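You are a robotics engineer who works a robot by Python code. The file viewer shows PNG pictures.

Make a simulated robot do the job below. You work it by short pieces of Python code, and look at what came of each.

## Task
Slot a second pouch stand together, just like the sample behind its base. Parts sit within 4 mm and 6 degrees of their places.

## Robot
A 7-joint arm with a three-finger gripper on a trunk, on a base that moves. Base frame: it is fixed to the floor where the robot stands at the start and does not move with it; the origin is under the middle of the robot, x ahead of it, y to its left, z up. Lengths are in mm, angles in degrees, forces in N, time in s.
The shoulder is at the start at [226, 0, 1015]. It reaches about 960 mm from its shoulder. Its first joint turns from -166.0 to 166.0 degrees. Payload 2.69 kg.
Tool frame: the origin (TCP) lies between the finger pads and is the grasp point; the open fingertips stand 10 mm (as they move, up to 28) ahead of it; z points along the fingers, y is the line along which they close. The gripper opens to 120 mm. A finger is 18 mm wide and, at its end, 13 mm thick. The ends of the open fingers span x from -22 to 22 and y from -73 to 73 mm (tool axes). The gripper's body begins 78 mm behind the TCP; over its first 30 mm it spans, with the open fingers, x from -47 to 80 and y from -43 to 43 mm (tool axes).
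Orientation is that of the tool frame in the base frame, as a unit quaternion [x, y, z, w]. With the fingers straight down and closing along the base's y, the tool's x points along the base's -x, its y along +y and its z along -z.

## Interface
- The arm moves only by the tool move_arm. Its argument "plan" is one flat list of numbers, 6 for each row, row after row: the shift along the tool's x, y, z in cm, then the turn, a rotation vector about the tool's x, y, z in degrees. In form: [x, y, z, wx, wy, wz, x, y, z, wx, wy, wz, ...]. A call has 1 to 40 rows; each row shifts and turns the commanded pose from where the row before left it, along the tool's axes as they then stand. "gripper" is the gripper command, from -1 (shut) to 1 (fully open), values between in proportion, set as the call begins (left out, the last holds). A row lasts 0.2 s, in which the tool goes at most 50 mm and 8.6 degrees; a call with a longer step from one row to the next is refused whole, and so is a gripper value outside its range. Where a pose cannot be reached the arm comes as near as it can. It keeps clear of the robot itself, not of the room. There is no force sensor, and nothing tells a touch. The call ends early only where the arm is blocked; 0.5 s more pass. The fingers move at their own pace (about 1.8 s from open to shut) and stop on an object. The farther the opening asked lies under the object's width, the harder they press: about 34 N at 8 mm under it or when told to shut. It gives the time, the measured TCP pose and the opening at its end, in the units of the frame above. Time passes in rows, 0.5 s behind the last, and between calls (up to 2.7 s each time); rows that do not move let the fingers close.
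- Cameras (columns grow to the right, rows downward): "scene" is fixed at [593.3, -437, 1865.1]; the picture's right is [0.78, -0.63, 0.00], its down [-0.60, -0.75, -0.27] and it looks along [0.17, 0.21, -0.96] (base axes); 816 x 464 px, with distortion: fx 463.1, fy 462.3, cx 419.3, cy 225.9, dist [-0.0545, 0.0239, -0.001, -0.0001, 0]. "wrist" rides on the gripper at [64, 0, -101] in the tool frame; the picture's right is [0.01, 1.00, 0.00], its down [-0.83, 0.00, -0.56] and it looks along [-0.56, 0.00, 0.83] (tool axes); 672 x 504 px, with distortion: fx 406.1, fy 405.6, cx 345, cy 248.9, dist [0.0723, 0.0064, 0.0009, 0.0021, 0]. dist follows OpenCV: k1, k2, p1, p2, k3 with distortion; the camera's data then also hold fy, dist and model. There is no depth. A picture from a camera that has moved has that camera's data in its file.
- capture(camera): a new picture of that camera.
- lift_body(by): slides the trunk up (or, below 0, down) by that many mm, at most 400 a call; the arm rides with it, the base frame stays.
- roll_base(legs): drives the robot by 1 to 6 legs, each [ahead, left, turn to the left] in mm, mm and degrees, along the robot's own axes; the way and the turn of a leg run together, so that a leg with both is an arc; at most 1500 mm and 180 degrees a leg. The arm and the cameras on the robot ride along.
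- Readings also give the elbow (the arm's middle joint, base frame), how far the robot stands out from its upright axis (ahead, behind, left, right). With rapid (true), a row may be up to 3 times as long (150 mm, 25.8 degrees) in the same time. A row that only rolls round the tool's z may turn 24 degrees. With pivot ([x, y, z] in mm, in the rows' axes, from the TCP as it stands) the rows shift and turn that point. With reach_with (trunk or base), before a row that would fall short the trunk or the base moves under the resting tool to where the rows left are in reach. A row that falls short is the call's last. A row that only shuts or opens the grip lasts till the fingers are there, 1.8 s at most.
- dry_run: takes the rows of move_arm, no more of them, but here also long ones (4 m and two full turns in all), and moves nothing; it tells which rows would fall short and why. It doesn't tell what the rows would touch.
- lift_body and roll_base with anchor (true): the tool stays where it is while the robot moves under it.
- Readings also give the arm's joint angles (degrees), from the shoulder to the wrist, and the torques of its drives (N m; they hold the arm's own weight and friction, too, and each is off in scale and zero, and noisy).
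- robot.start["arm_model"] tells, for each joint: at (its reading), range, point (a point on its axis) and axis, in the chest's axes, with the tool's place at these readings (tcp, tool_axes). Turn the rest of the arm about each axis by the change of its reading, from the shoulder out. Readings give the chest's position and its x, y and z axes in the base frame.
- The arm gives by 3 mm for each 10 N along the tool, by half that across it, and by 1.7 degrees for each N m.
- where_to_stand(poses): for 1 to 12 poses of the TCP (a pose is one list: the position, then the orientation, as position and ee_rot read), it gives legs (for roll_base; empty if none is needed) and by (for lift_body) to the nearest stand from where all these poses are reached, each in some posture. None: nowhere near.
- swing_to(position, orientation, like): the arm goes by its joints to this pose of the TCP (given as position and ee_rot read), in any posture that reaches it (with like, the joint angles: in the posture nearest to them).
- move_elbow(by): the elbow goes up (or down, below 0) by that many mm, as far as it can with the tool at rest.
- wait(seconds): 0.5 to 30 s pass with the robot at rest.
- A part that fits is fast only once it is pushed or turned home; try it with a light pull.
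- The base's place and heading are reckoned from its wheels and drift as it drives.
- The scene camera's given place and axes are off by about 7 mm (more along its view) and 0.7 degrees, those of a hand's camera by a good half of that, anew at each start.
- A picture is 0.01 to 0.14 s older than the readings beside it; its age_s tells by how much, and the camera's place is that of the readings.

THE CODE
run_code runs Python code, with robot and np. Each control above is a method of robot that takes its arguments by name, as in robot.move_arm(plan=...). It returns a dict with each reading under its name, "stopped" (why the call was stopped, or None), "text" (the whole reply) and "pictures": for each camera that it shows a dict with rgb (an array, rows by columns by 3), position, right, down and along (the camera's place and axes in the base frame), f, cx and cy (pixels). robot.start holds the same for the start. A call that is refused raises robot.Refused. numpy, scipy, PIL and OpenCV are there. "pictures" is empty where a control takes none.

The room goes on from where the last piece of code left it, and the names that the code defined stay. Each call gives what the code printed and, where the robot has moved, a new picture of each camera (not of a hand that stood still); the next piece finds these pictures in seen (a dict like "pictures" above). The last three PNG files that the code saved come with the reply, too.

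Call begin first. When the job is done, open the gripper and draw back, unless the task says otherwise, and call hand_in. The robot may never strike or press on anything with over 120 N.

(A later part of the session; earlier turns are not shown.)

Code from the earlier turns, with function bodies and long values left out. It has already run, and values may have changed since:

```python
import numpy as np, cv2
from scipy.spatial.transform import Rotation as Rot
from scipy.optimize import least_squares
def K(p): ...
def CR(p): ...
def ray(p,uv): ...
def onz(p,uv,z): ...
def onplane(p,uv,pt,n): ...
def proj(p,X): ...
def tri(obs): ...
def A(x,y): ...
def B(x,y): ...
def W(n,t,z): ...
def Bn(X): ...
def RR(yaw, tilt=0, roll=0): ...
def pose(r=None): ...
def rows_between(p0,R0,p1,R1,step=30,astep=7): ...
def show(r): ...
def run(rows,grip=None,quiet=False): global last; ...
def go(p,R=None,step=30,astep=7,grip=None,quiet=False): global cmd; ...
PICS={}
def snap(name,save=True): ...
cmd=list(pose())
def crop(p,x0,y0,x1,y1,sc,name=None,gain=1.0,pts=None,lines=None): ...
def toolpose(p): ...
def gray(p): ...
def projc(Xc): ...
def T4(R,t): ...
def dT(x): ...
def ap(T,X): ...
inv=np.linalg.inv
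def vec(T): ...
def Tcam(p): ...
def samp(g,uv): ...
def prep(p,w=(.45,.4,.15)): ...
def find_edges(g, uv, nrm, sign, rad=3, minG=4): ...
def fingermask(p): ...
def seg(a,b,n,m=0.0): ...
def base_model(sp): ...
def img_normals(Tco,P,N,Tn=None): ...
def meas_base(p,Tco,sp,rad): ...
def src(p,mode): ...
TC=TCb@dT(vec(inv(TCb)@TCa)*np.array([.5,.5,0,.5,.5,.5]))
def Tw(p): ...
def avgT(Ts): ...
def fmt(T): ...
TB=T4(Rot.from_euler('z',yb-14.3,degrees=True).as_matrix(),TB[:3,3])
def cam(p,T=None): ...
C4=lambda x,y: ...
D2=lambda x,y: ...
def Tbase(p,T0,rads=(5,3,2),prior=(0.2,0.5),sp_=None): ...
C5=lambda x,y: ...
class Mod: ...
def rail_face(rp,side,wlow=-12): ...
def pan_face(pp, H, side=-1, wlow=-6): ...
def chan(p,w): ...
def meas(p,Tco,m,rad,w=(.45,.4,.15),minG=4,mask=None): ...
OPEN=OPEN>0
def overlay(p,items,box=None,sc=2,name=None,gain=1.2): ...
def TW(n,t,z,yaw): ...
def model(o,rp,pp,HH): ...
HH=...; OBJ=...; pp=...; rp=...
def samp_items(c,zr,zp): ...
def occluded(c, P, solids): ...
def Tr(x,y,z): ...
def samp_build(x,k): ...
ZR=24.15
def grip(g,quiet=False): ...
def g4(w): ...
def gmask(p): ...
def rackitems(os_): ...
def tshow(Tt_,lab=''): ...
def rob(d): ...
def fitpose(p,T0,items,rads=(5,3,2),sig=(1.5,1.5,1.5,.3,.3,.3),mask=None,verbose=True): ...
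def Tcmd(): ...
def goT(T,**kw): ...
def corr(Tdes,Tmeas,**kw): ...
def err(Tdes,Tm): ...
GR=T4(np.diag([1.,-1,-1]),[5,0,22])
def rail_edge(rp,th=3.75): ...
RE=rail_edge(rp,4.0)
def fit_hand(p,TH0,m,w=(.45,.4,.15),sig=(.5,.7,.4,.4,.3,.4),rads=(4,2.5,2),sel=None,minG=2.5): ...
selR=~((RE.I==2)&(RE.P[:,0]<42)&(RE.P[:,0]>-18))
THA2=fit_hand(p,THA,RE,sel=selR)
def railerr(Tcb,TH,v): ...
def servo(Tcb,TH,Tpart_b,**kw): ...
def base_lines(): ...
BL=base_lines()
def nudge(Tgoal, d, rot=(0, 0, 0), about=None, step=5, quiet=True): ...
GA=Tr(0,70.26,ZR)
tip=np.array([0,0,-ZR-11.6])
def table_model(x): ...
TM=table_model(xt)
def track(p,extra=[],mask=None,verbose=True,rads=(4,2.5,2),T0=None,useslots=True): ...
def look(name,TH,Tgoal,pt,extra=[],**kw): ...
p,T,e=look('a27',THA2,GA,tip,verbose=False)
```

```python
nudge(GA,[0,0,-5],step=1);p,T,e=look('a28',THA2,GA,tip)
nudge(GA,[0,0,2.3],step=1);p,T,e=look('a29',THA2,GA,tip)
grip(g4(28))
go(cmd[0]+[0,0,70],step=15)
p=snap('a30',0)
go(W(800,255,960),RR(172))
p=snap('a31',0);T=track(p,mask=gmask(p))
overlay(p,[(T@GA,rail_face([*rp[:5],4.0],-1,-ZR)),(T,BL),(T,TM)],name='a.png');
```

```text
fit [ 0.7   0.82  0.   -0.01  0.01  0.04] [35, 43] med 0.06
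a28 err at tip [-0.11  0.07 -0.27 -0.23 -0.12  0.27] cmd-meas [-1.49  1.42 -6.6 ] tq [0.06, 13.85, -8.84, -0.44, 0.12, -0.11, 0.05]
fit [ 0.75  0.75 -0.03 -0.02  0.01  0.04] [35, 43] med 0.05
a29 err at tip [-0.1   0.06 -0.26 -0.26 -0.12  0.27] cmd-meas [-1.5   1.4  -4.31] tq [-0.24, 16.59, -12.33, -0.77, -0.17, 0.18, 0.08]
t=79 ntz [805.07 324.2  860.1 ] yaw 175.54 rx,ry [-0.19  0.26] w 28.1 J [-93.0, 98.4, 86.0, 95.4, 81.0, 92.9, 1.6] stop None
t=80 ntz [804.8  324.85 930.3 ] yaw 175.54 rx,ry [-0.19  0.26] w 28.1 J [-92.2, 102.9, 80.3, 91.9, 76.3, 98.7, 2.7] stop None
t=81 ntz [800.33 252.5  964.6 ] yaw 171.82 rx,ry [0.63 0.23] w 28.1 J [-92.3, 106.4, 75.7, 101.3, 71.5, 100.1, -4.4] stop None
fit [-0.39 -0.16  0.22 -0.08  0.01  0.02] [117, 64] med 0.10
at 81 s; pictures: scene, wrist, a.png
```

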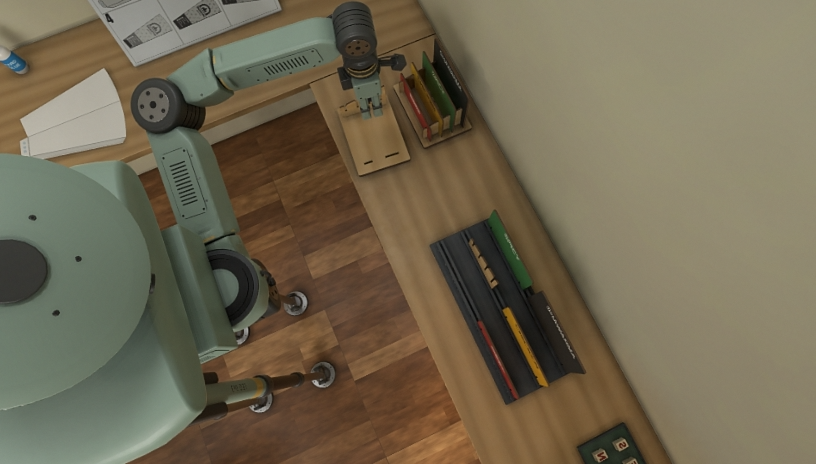

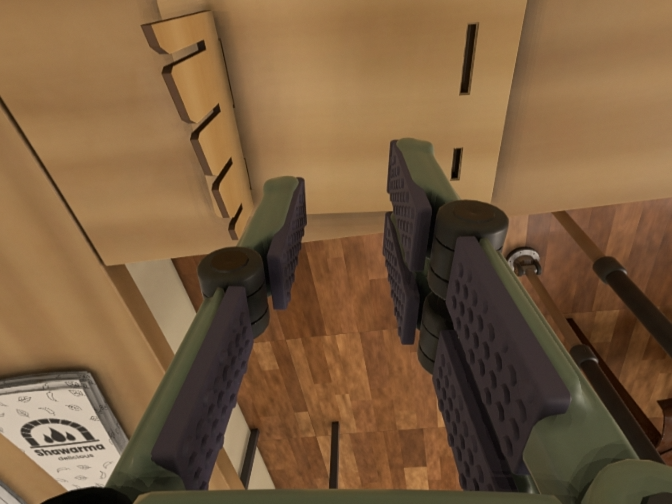

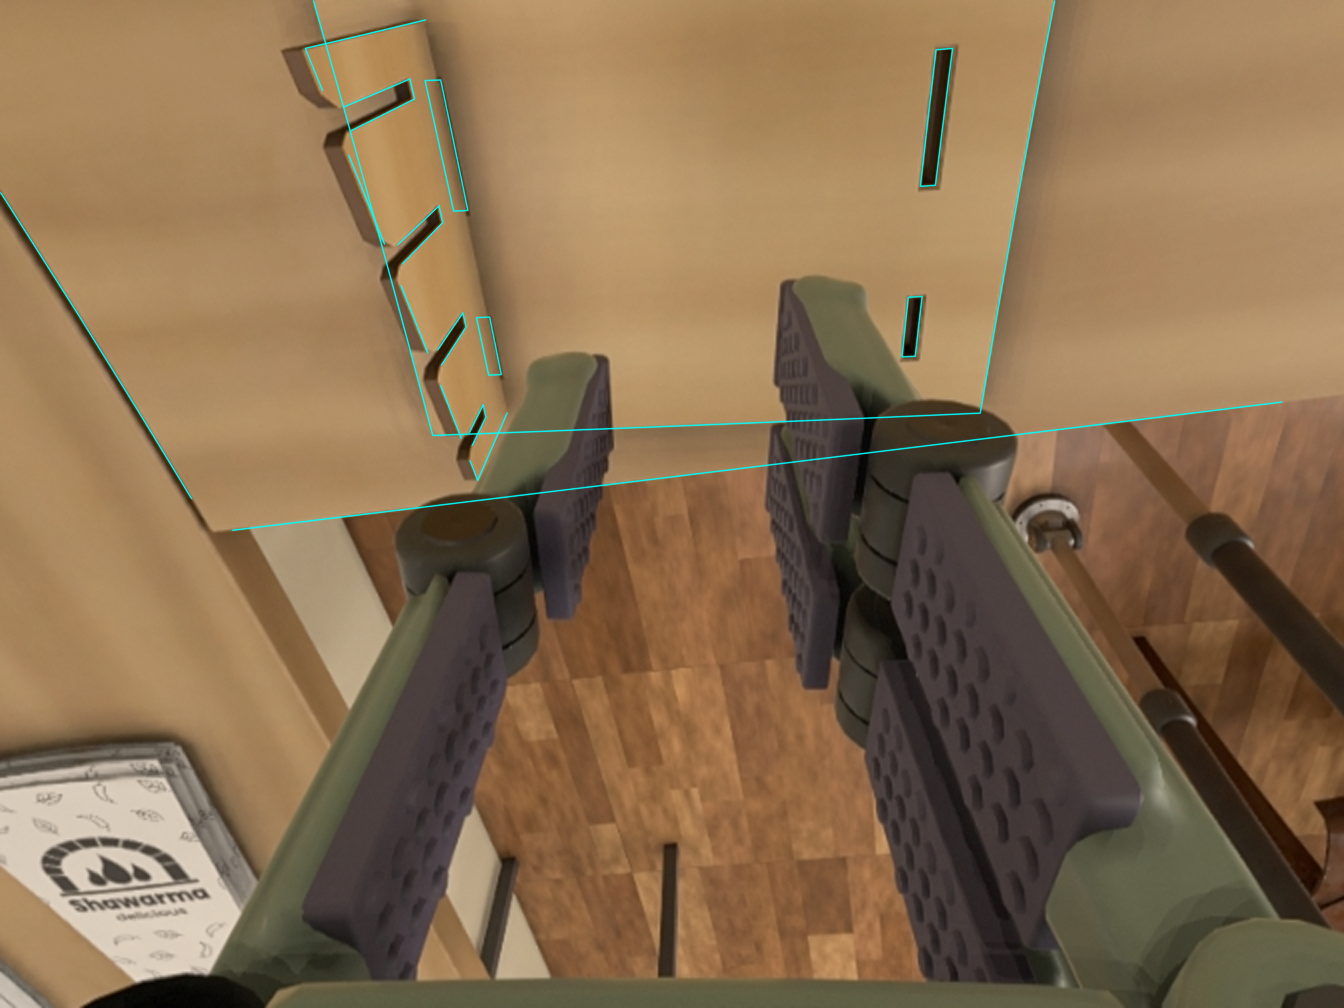

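```python
rp4=np.array([*rp[:5],4.0])
go(W(820,60,990),RR(135))
Td=OBJ['B']@GR
goT(Tr(0,0,125)@Td)
goT(Tr(0,0,45)@Td,step=20)
def rackB(): return rackitems(['grn'])+[(OBJ['B'],RE,(1,-.3,-.7),2.5,RE.I!=99)]
p=snap('b1',0);T=fitpose(p,inv(Tw(p)),rackB(),sig=(.7,.7,.7,.12,.12,.12),mask=gmask(p));print(err(Tr(0,0,45)@Td,inv(T)@inv(TC)))
overlay(p,[(T@OBJ['grn'],pan_face(pp,HH['grn'])),(T@OBJ['B'],RE)],(0,0,460,380),3,'a.png',1.4);
```

```text
t=83 ntz [822.33  56.46 992.9 ] yaw 134.96 rx,ry [ 0.7 -0.4] w 28.1 J [-76.1, 109.6, 68.9, 112.7, 64.1, 100.8, 2.4] stop None
t=85 ntz [ 890.23 -161.31  992.4 ] yaw 90.49 rx,ry [-0.26 -0.78] w 28.1 J [-39.3, 110.5, 75.3, 98.5, 67.3, 101.2, 25.7] stop None
t=86 ntz [ 891.5  -159.44  913.  ] yaw 90.49 rx,ry [-0.06 -0.48] w 28.1 J [-40.6, 104.9, 81.5, 104.8, 73.5, 94.6, 23.6] stop None
fit [-0.09  0.   -0.22  0.14 -0.06  0.04] [19, 103] med 0.15
[ 2.49 -0.63 -1.68 -0.03 -0.63  0.08]
at 86 s; pictures: scene, wrist, a.png
```

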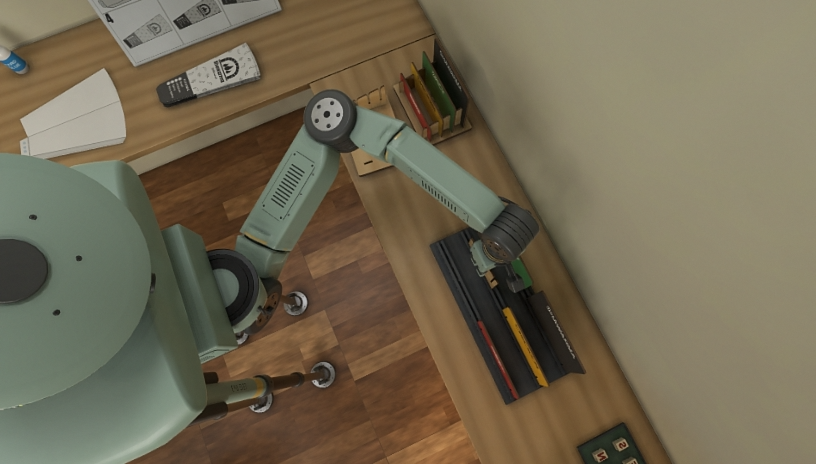

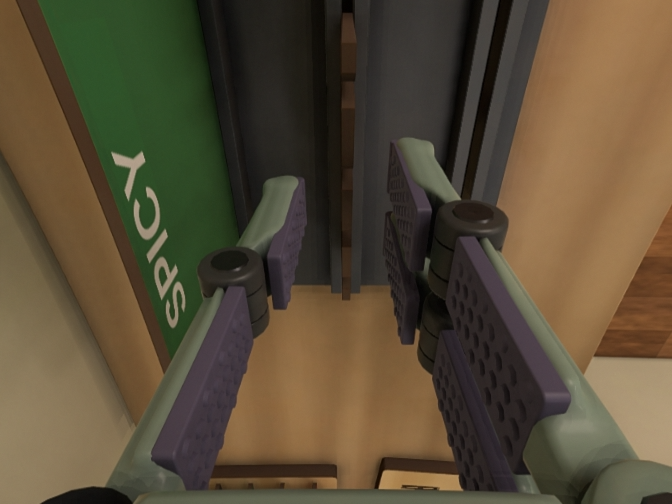

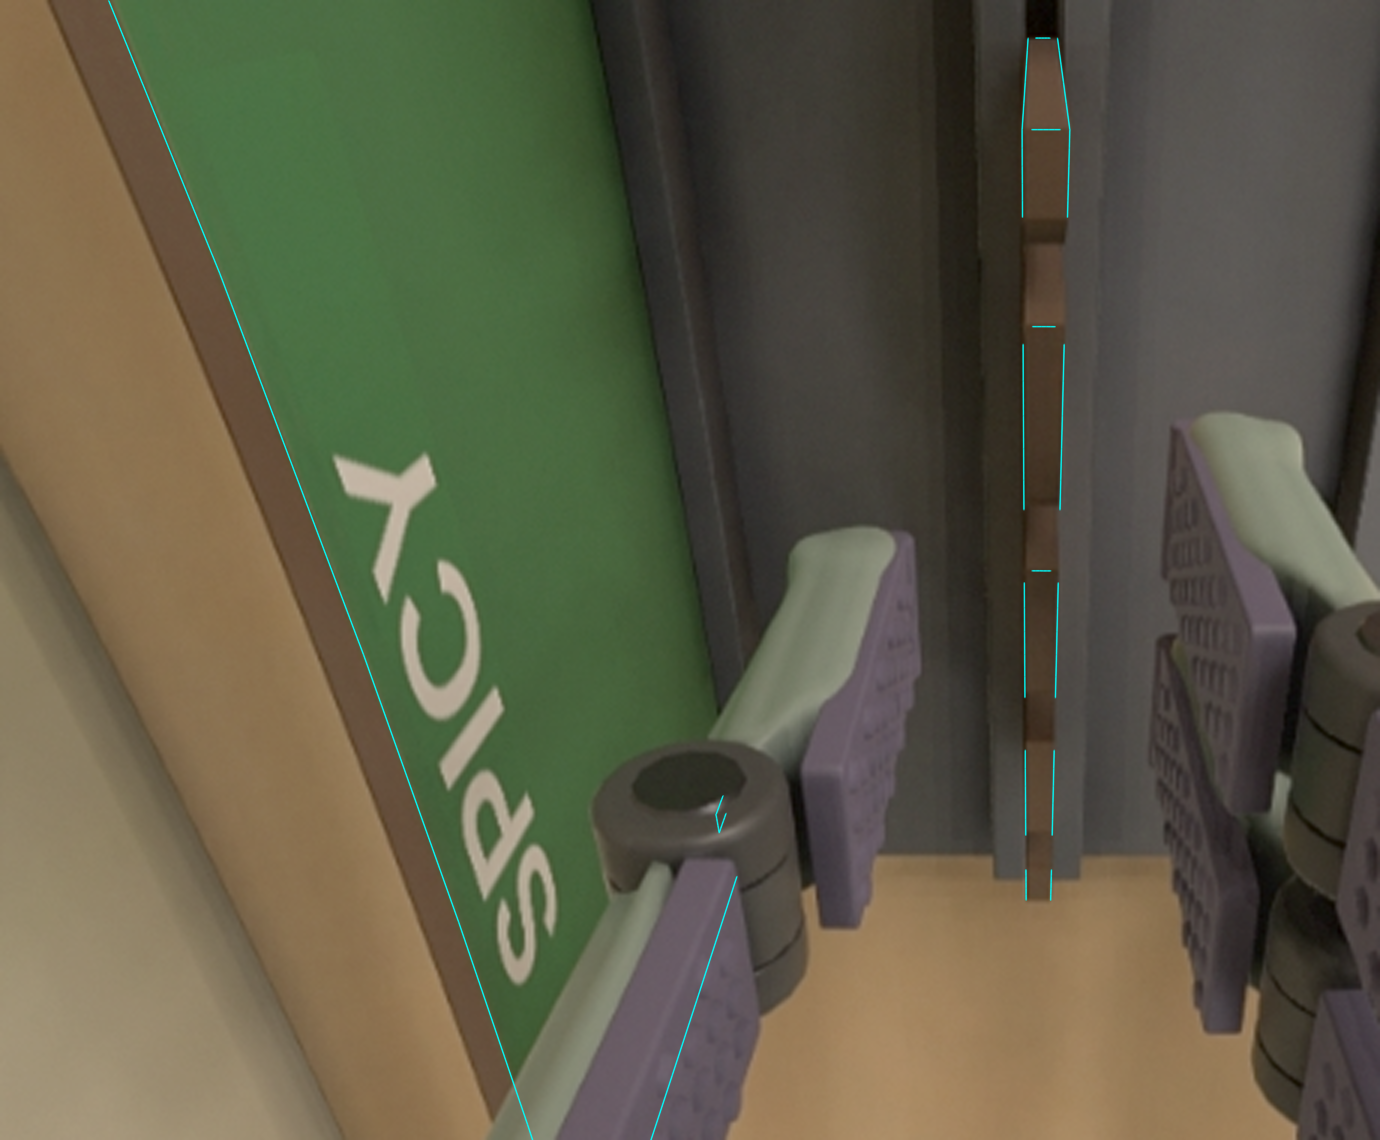

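```python
def rail_edge2(th=4.0):
    L2,pit,sw,h0,k,_=rp;m=Mod();h=lambda u:h0+k*u;cs=np.array([-1.5,-.5,.5,1.5])*pit
    for s_ in(1,-1):
        v=s_*th/2
        m.add((L2,v,-ZR),(L2,v,h(L2)),16,(0,s_,0),0,3,1)
        for a,b,n in[(-L2,cs[0]-4.5,4),(cs[0]+4.5,cs[1]-6,5),(cs[1]+4.5,cs[2]-6,8),(cs[2]+4.5,cs[3]-6,12),(cs[3]+6,L2,5)]:
            m.add((a,v,h(a)),(b,v,h(b)),n,(0,s_,0),0,1,2)
    m.add((L2,-1.2,h(L2)),(L2,1.2,h(L2)),5,(1,0,0),0,0.1,3)
    m.add((L2,-1.,-ZR),(L2,1.,-ZR),4,(1,0,0),0,0.1,4)
    m.add((-L2,-.8,h(-L2)),(-L2,.8,h(-L2)),4,(-1,0,0),0,0.1,6)
    for c in cs[2:]:
        u=c-4.2;m.add((u,-1.1,h(u)),(u,1.1,h(u)),4,(1,0,0),0,0.1,5)
    return m.done()
RE=rail_edge2();selR=~((RE.I==2)&(RE.P[:,0]<42)&(RE.P[:,0]>-18))
fit_hand(PICS['a6'],THA2,RE,sel=selR)
Tm=inv(T)@inv(TC)
Tm[:3,:3]=(Rot.from_matrix(Td[:3,:3])*Rot.from_rotvec(0.6*Rot.from_matrix(Td[:3,:3].T@Tm[:3,:3]).as_rotvec())).as_matrix()
corr(Td,Tm,step=10)
p=snap('b2',0);T=fitpose(p,inv(Tw(p)),rackB(),sig=(.7,.7,.7,.12,.12,.12),mask=gmask(p));e=err(Td,inv(T)@inv(TC));print(e)
if abs(e[1])<0.8 and abs(e[0])<1.5:
    grip(-1)
    p=snap('b3',0);THB=fit_hand(p,T@OBJ['B'],RE,w=(1,-.3,-.7),sel=selR)
    overlay(p,[(THB,RE)],(200,0,500,400),3,'a.png',1.4);
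```

```text
hand [-0.    0.01  0.06  0.    0.02 -0.01] 81 {1: -0.02, 2: 0.02, 3: 0.08, 4: -0.03, 5: -0.1, 6: -0.1}
t=88 ntz [ 889.45 -155.84  866.7 ] yaw 90.65 rx,ry [0.27 0.21] w 28.1 J [-41.8, 101.5, 85.4, 107.7, 77.7, 90.6, 23.0] stop None
fit [ 1.02  0.51 -1.01  0.04 -0.12 -0.05] [6, 116] med 0.16
[-1.66  0.14  0.61  0.1   0.07  0.05]
at 88 s; pictures: scene, wrist
```

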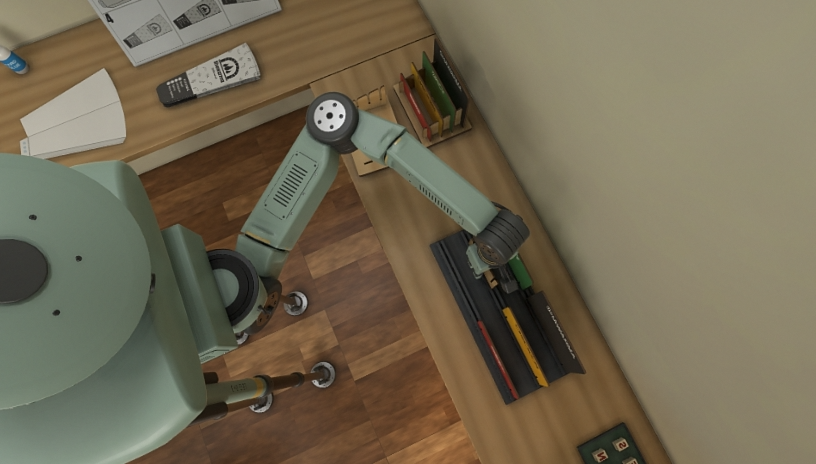

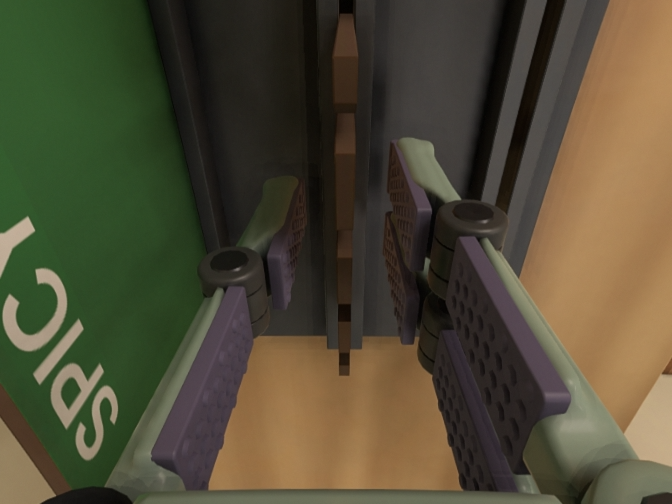

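```python
grip(-1)
p=snap('b3',0);THB0=T@OBJ['B'];THB=fit_hand(p,THB0,RE,w=(1,-.3,-.7),sel=selR)
go(cmd[0]+[0,0,30],step=6)
go(cmd[0]+[0,0,100],step=20)
go(W(810,0,995),RR(100),step=30)
GB=Tr(0,-70.26,ZR)
Td=Tr(0,0,45)@TB@GB@inv(THB)@inv(TC);tshow(Td,'want')
go(W(800,100,980),RR(165),step=30)
goT(Tr(0,0,45)@Td,step=30)
goT(Td,step=15)
p=snap('b5',0);THB=fit_hand(p,THB0,RE,sel=selR);print('in tool',vec(GR@TC@THB))
RA=[(GA@Tr(0,0,-0.2),rail_face(rp4,-1,-12),(.45,.4,.15),5)]
p,T,e=look('b5',THB,GB,tip)
overlay(p,[(THB,RE),(T,BL),(T,TM),(T@GA,RA[0][1])],name='a.png');
```

```text
t=88 ntz [ 889.55 -155.81  866.5 ] yaw 90.65 rx,ry [0.27 0.21] w 3.4 J [-41.8, 101.5, 85.5, 107.7, 77.8, 90.5, 23.0] stop None
hand [ 0.04 -0.12  0.07 -0.01 -0.03  0.01] 75 {1: -0.15, 2: -0.0, 3: 1.17, 4: 0.13, 5: -0.0, 6: -0.02}
t=90 ntz [ 890.98 -155.34  896.3 ] yaw 90.65 rx,ry [0.27 0.21] w 3.9 J [-41.7, 103.6, 82.7, 106.3, 75.0, 92.8, 23.6] stop None
t=91 ntz [ 889.7 -156.8  996.6] yaw 90.65 rx,ry [0.11 0.23] w 3.9 J [-40.5, 110.6, 74.7, 99.0, 66.9, 100.6, 26.0] stop None
t=93 ntz [811.62  -2.72 998.9 ] yaw 99.84 rx,ry [-0.18 -0.48] w 3.9 J [-68.5, 106.8, 65.3, 115.4, 63.6, 104.1, 26.3] stop None
want ntz [792.28 184.99 903.2 ] yaw 175.08 rx,ry [0.11 0.04]
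t=96 ntz [802.74  98.12 983.3 ] yaw 164.87 rx,ry [ 0.05 -0.25] w 3.9 J [-84.2, 112.0, 71.4, 114.1, 62.3, 97.0, -20.0] stop None
t=97 ntz [792.96 183.44 951.1 ] yaw 174.96 rx,ry [0.6  0.13] w 3.9 J [-91.7, 108.6, 75.8, 111.6, 68.0, 95.7, -18.0] stop None
t=98 ntz [792.86 183.42 906.4 ] yaw 174.96 rx,ry [ 0.7 -0. ] w 3.9 J [-91.8, 105.7, 80.3, 114.5, 72.3, 92.2, -19.0] stop None
hand [-0.17 -0.05 -0.2  -0.16  0.02 -0.03] 81 {1: -0.04, 2: 0.02, 3: 0.18, 4: -0.04, 5: -0.51, 6: -0.14}
in tool [ 1.46  0.05  0.42 -0.25  0.09  0.01]
fit [-0.61  0.32  0.05 -0.01 -0.01 -0.12] [37, 26] med 0.11
b5 err at tip [ 1.42 -1.49 47.36  0.37  0.05 -0.34] cmd-meas [-1.65  2.01 -2.63] tq [-0.75, 13.11, -11.87, -1.46, 0.05, -0.05, 0.03]
at 98 s; pictures: scene, wrist, a.png
```

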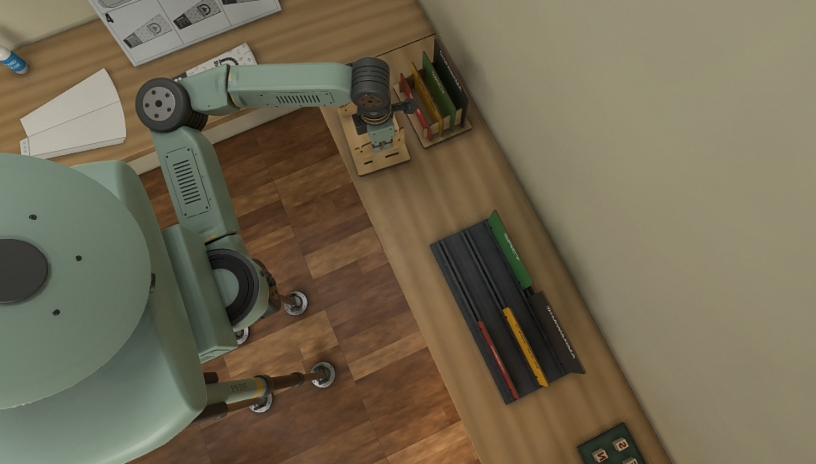

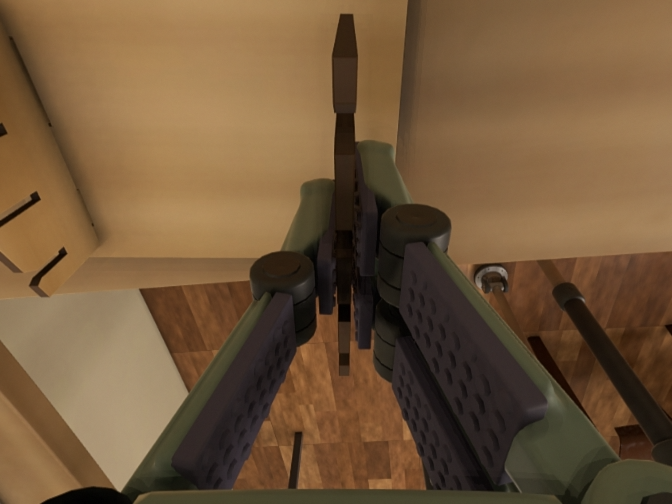

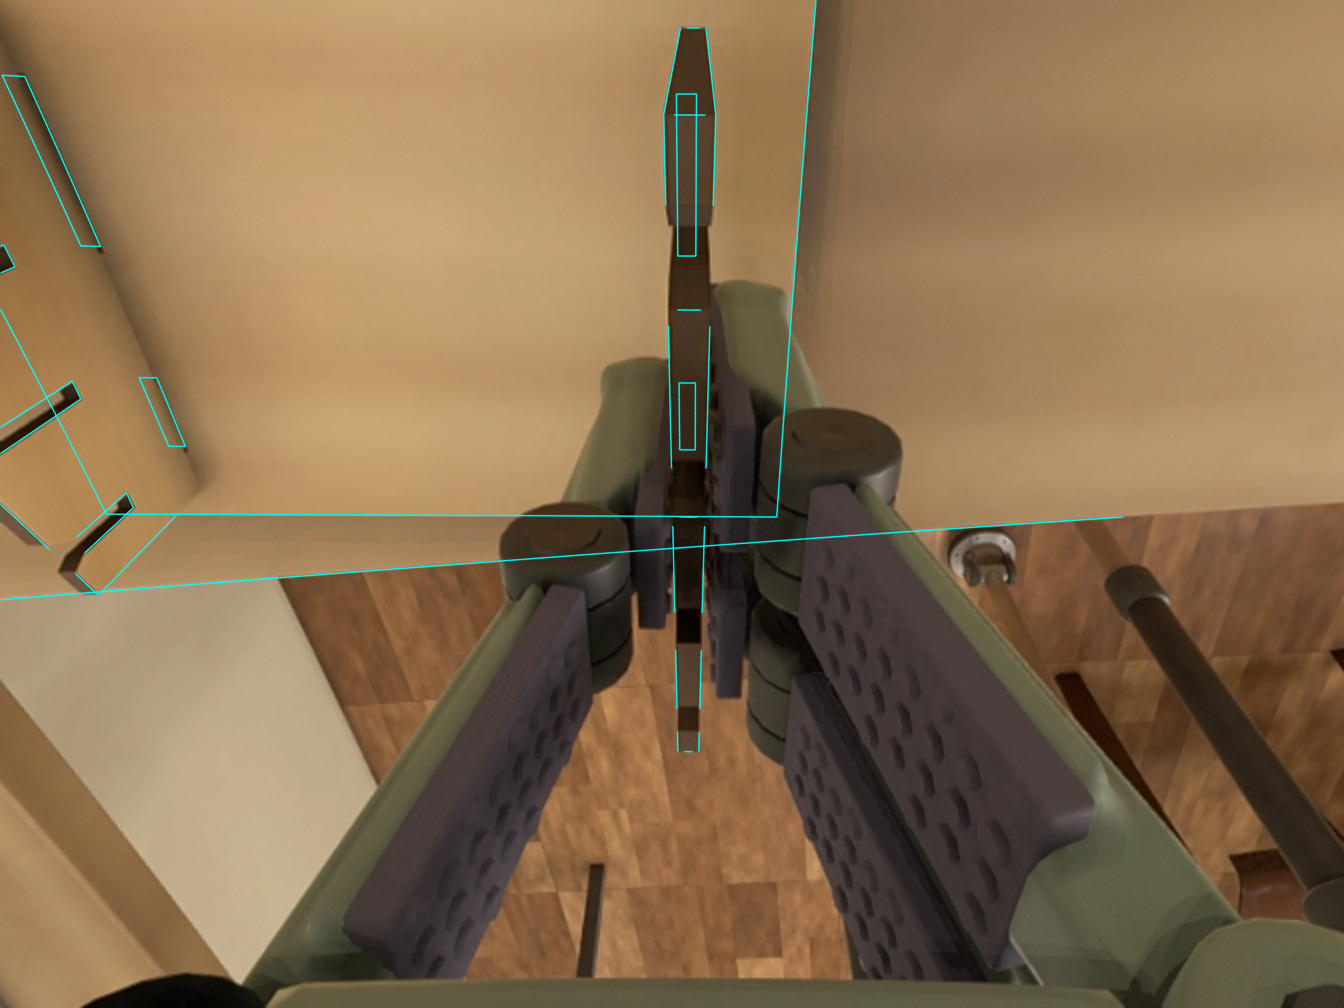

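```python
q=PICS['a31'];mk=gmask(q);mk[:, 120:262]|=False
mk2=mk.copy();mk2[:260,135:262]=True
T31=track(q,mask=mk2)
mA=rail_face(rp4,-1,-12)
TA=inv(T31)@fit_hand(q,T31@GA@Tr(0,0,-.2),mA,sig=(.3,.4,.15,.8,.1,.3),minG=5)
print(vec(inv(GA)@TA))
RA=[(TA,mA,(.45,.4,.15),5)]
def lookB(nm): 
    return look(nm,THB,GB,tip,RA,useslots=False)
p,T,e=lookB('b6')
nudge(GB,[-e[0]*.8,-e[1]*.8,25-e[2]],(-e[3]*.6,-e[4]*.6,-e[5]*.6),step=6)
p,T,e=lookB('b7')
nudge(GB,[-e[0]*.5,-e[1]*.6,17-e[2]],(0,0,-e[5]*.5),step=3)
p,T,e=lookB('b8')
nudge(GB,[-e[0]*.5,-e[1]*.6,14.5-e[2]],(0,0,0),step=3)
p,T,e=lookB('b9')
overlay(p,[(THB,RE),(T,BL),(T,TM),(T@TA,mA)],name='a.png');
```

```text
fit [-0.84  0.01  0.04 -0.05  0.08  0.03] [79, 57] med 0.06
hand [-0.18  0.22  0.01  0.01 -0.    0.28] 98 {0: -0.05}
[-0.18  0.22 -0.19  0.01 -0.    0.28]
fit [-0.6   0.3   0.24 -0.01 -0.01 -0.11] [35, 26, 32] med 0.08
b6 err at tip [ 1.52 -1.48 47.53  0.38  0.04 -0.34] cmd-meas [-1.75  2.   -2.79] tq [-0.75, 13.11, -11.87, -1.46, 0.05, -0.05, 0.03]
fit [ 0.06 -0.26 -0.07  0.01 -0.04  0.05] [34, 23, 13] med 0.12
b7 err at tip [ 0.38 -0.33 25.33 -0.16  0.2   0.18] cmd-meas [-1.98  1.47 -3.11] tq [-0.56, 13.24, -11.63, -1.21, 0.12, -0.1, -0.01]
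fit [-0.93  0.7   0.15 -0.02 -0.04  0.05] [35, 22, 11] med 0.09
b8 err at tip [-0.59  0.16 17.27 -0.16  0.2   0.19] cmd-meas [-1.19  1.17 -3.38] tq [-0.8, 12.85, -11.75, -1.02, 0.07, -0.1, 0.14]
fit [-0.6   0.71  0.83 -0.01 -0.02  0.03] [34, 18, 10] med 0.09
b9 err at tip [-0.15 -0.12 14.72 -0.14  0.23  0.14] cmd-meas [-1.37  1.39 -3.6 ] tq [-0.34, 13.0, -11.66, -0.95, 0.1, -0.11, 0.05]
at 101 s; pictures: scene, wrist, a.png
```

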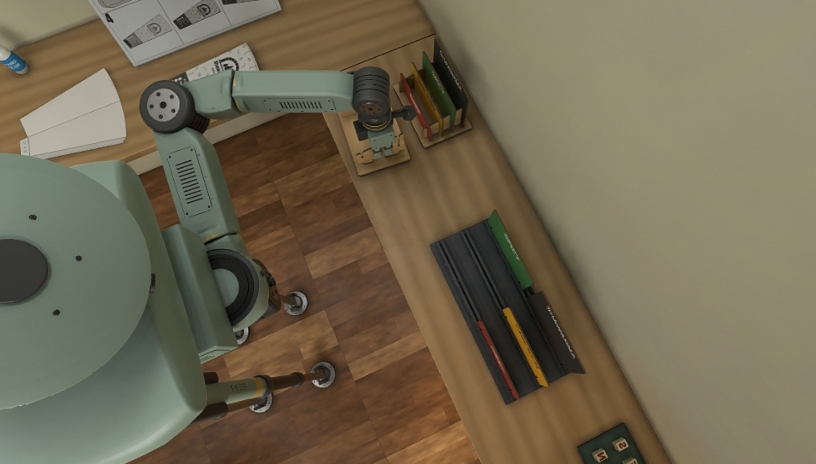

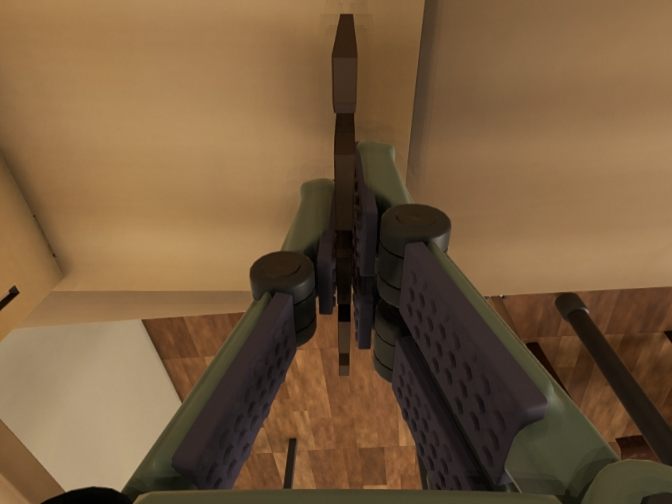

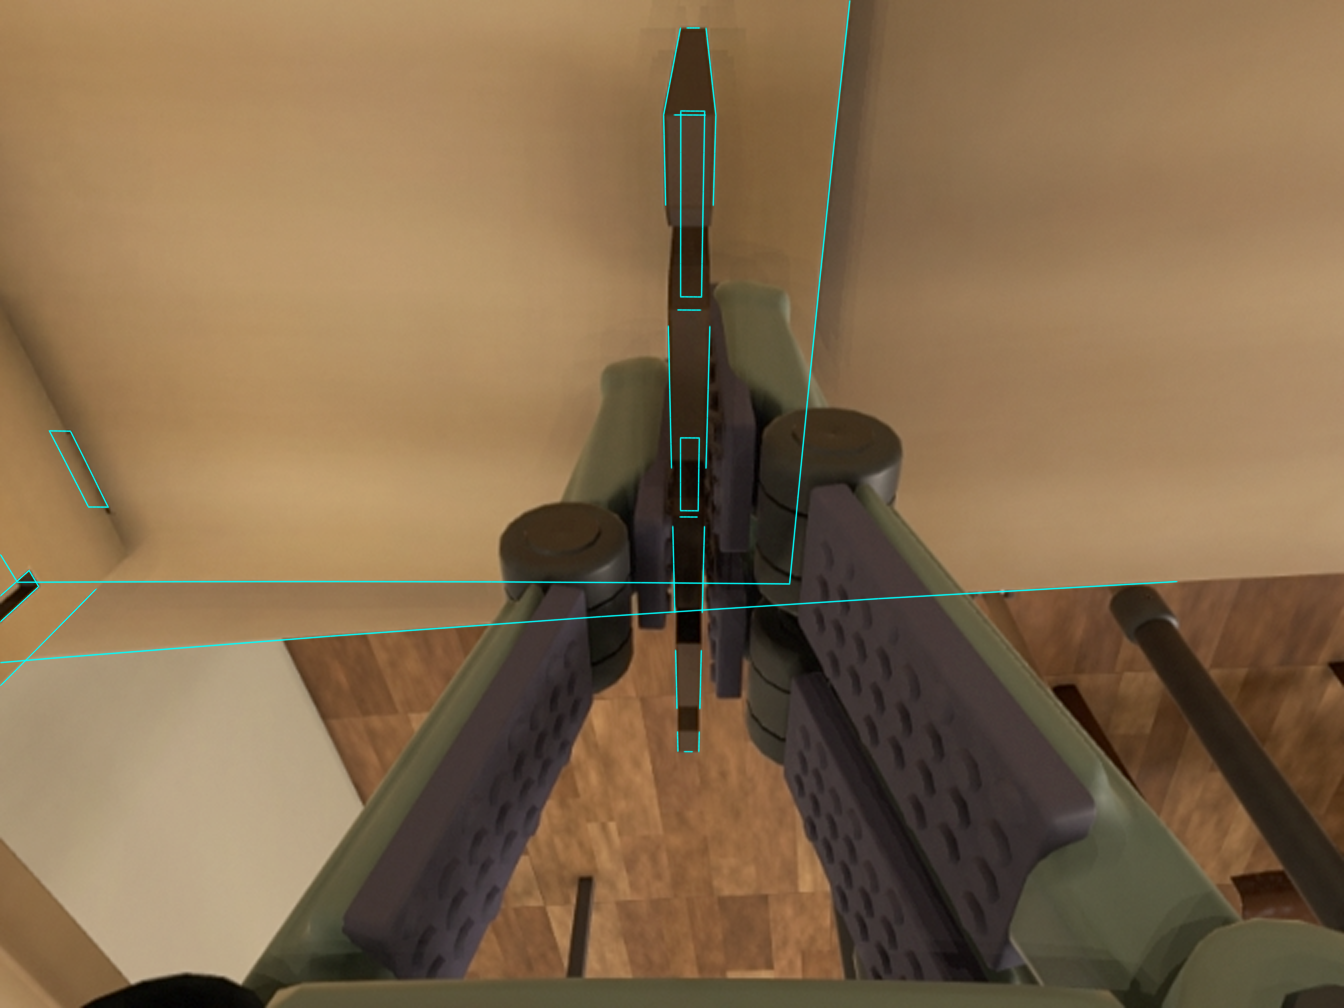

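```python
for i,dz in enumerate((2.2,2.0,2.0)):
    nudge(GB,[-e[0]*.3,-e[1]*.4,-dz],step=1)
    p,T,e=lookB('b1%d'%i)
```

```text
fit [-0.86  0.14 -0.46  0.   -0.04  0.03] [35, 18, 9] med 0.10
b10 err at tip [-0.55  0.03 13.25 -0.18  0.26  0.21] cmd-meas [-0.97  1.23 -4.33] tq [-0.15, 13.19, -11.42, -1.06, 0.07, 0.01, 0.03]
fit [-0.94  0.38 -0.11 -0.02 -0.03  0.05] [35, 19, 6] med 0.13
b11 err at tip [-0.72  0.07 11.08 -0.13  0.2   0.15] cmd-meas [-0.56  1.24 -4.16] tq [-0.28, 12.94, -11.53, -0.79, 0.09, -0.1, 0.04]
fit [-0.2   0.39  0.13  0.01 -0.04  0.02] [35, 18, 6] med 0.13
b12 err at tip [-0.74  0.1   8.73 -0.13  0.24  0.16] cmd-meas [-0.38  1.18 -3.81] tq [-0.41, 12.88, -11.71, -0.89, 0.1, -0.1, 0.05]
at 104 s; pictures: scene, wrist
```

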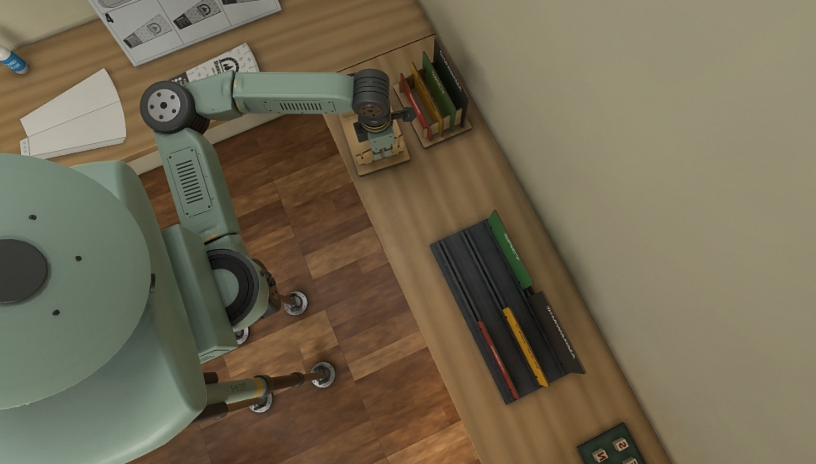

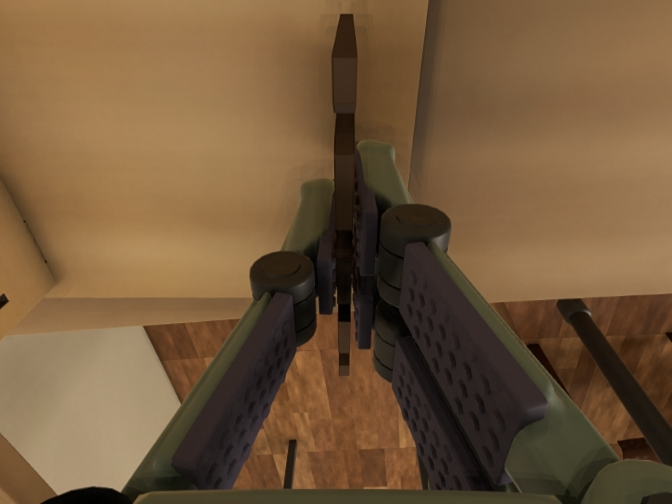

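```python
for i,dz in enumerate((2.5,3,3,2.5,2.5)):
    nudge(GB,[0,0,-dz],step=1)
    p,T,e=lookB('b2%d'%i)
    lag=ap(inv(TB@GB),cmd[0][None])[0]-ap(inv(GB),(inv(T)@inv(TC))[:3,3][None])[0]
    if lag[2]<-6.5 and e[2]>2: break
fit_hand(p,THB,RE,sel=selR);
```

```text
fit [-0.82  0.37  0.04  0.02 -0.01  0.01] [35, 17, 4] med 0.06
b20 err at tip [ 0.03 -0.09  6.2  -0.18  0.27  0.21] cmd-meas [-1.16  1.31 -3.77] tq [-1.05, 12.73, -11.42, -0.57, 0.07, -0.03, 0.08]
fit [-0.31  0.64  0.33  0.06  0.01  0.04] [35, 17, 3] med 0.10
b21 err at tip [-0.24  0.07  3.24 -0.13  0.3   0.17] cmd-meas [-0.93  1.22 -3.81] tq [-0.25, 12.71, -11.76, -0.95, 0.04, -0.1, 0.06]
fit [-0.57  1.02 -0.18  0.03 -0.03  0.05] [35, 17, 3] med 0.09
b22 err at tip [-0.27  0.    0.17 -0.15  0.37  0.19] cmd-meas [-0.97  1.25 -3.74] tq [-0.07, 12.86, -11.56, -0.68, 0.09, -0.07, 0.05]
fit [-0.14  0.85 -0.19  0.04 -0.04 -0.07] [35, 17, 2] med 0.09
b23 err at tip [-0.17  0.08 -0.41 -0.13 -0.01  0.18] cmd-meas [-0.69  1.2  -5.69] tq [0.12, 11.95, -9.59, -0.77, -0.01, -0.13, 0.02]
fit [-0.21  0.89 -0.24  0.01 -0.03 -0.06] [35, 17, 2] med 0.09
b24 err at tip [-0.09  0.07 -0.5  -0.09 -0.03  0.19] cmd-meas [-0.75  1.25 -8.1 ] tq [0.45, 10.96, -7.14, -0.8, 0.06, -0.03, 0.05]
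hand [ 0.    0.01 -0.01 -0.05  0.    0.  ] 81 {1: -0.08, 2: 0.03, 3: 0.15, 4: -0.01, 5: -0.46, 6: -0.15}
at 108 s; pictures: scene, wrist
```

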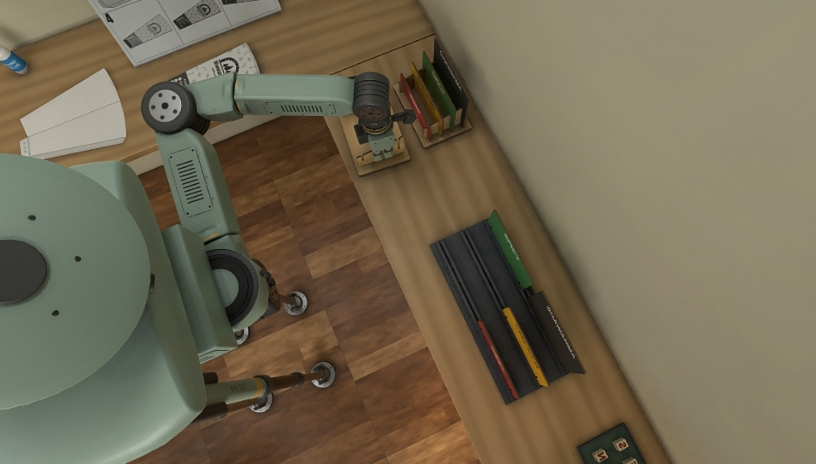

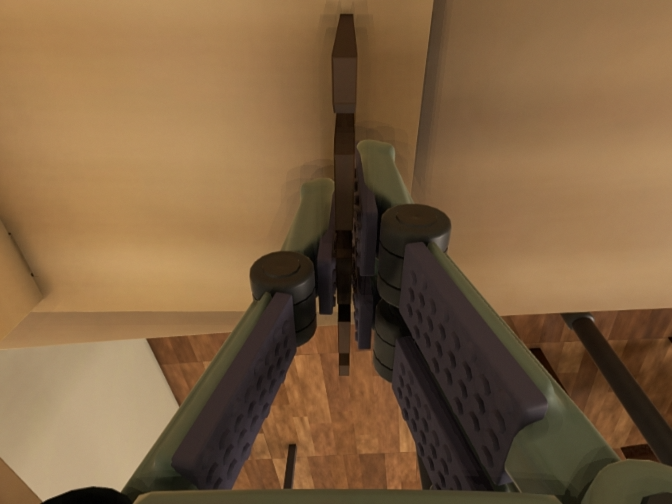

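```python
nudge(GB,[0,0,3.8],step=1.5)
grip(g4(28))
go(cmd[0]+[0,0,75],step=15)
go(W(800,255,965),RR(175),grip=1)
run([[0]*6]*3)
snap('c1',0)
go(W(795,200,960),RR(130));snap('c2',0)
go(W(795,170,960),RR(85));snap('c3',0)
def fit_rails(keys,TA,TB2,sig=(.5,.5,.3,1.0,.1,.4)):
    Ts={}
    for k in keys:
        q=PICS[k];T0=inv(Tw(q))@TB;c=inv(T0)[:3,3]
        occ=occluded(c,BL.P,[(GA,'rail',0,-ZR),(GB,'rail',0,-ZR)]);occ=occ|np.roll(occ,1)|np.roll(occ,-1)
        oc2=occluded(c,TM.P,[(GA,'rail',0,-ZR),(GB,'rail',0,-ZR)])
        Ts[k]=fitpose(q,T0,[(np.eye(4),BL,(.45,.4,.15),3,(BL.I==0)&~occ),(np.eye(4),TM,(.45,.4,.15),4,~oc2)],sig=(.6,.6,.6,.12,.12,.12),mask=OPEN)
    out=[]
    for G,T0 in((GA,TA),(GB,TB2)):
        ms={k:rail_face(rp4,1 if inv(Ts[k])[1,3]>G[1,3] else -1,-12) for k in keys if abs(inv(Ts[k])[1,3]-G[1,3])>25}
        xc=np.zeros(6)
        for rad in(4,2.5,2):
            M={k:meas(PICS[k],Ts[k]@T0@dT(xc),ms[k],rad,(.45,.4,.15),5,OPEN) for k in ms}
            f=least_squares(lambda x:np.r_[np.concatenate([rob(np.sum((projc(ap(Ts[k]@T0@dT(x+xc),ms[k].P[M[k][2]]))-M[k][0][M[k][2]])*M[k][1][M[k][2]],1)) for k in ms]),(x+xc)/np.array(sig)],np.zeros(6));xc=xc+f.x
        out.append(T0@dT(xc));print(vec(inv(G)@out[-1]),len(f.fun),np.median(np.abs(f.fun))*.4)
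    return Ts,out
Ts,(TA,TB2)=fit_rails(['c1','c2','c3'],GA,GB)
for k,nm in(('c1','a'),('c3','b')):
    c=inv(Ts[k])[1,3]
    overlay(PICS[k],[(Ts[k],BL),(Ts[k],TM)]+[(Ts[k]@G,rail_face(rp4,1 if c>G[1,3] else -1,-ZR)) for G in(TA,TB2)],name=nm+'.png')
```

```text
t=110 ntz [790.96 185.21 859.4 ] yaw 175.07 rx,ry [0. 0.] w 27.9 J [-92.0, 102.5, 85.4, 116.4, 76.9, 88.6, -19.7] stop None
t=111 ntz [791.76 185.31 934.  ] yaw 174.96 rx,ry [ 0.11 -0.02] w 27.9 J [-92.0, 107.1, 77.3, 112.4, 69.5, 94.7, -18.1] stop None
t=112 ntz [799.45 253.93 971.3 ] yaw 174.96 rx,ry [0.28 0.3 ] w 101.2 J [-92.6, 108.2, 76.2, 100.6, 69.7, 99.2, -6.8] stop None
t=113 ntz [799.16 253.86 971.3 ] yaw 174.96 rx,ry [0.4  0.28] w 119.6 J [-92.6, 108.2, 76.2, 100.7, 69.7, 99.2, -6.8] stop None
t=115 ntz [795.66 197.55 965.2 ] yaw 129.72 rx,ry [ 0.48 -0.31] w 119.6 J [-91.3, 106.7, 73.4, 108.5, 69.2, 99.6, 29.0] stop None
t=116 ntz [796.03 169.37 964.4 ] yaw 84.51 rx,ry [ 0.04 -0.25] w 119.6 J [-89.0, 104.5, 71.4, 111.4, 69.5, 101.3, 68.8] stop None
fit [-0.08  0.7   0.12 -0.1  -0.02  0.06] [50, 66] med 0.07
fit [-0.53  0.22  0.63  0.01  0.03  0.01] [89, 90] med 0.04
fit [ 0.36  0.73  0.71  0.06 -0.24  0.43] [92, 106] med 0.07
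[-0.08  0.26  0.04  0.04 -0.08  0.28] 253 0.11641081927328825
[ 0.01  0.29  0.01  0.06 -0.06 -0.02] 286 0.10683948157933712
at 116 s; pictures: scene, wrist, a.png, b.png
```

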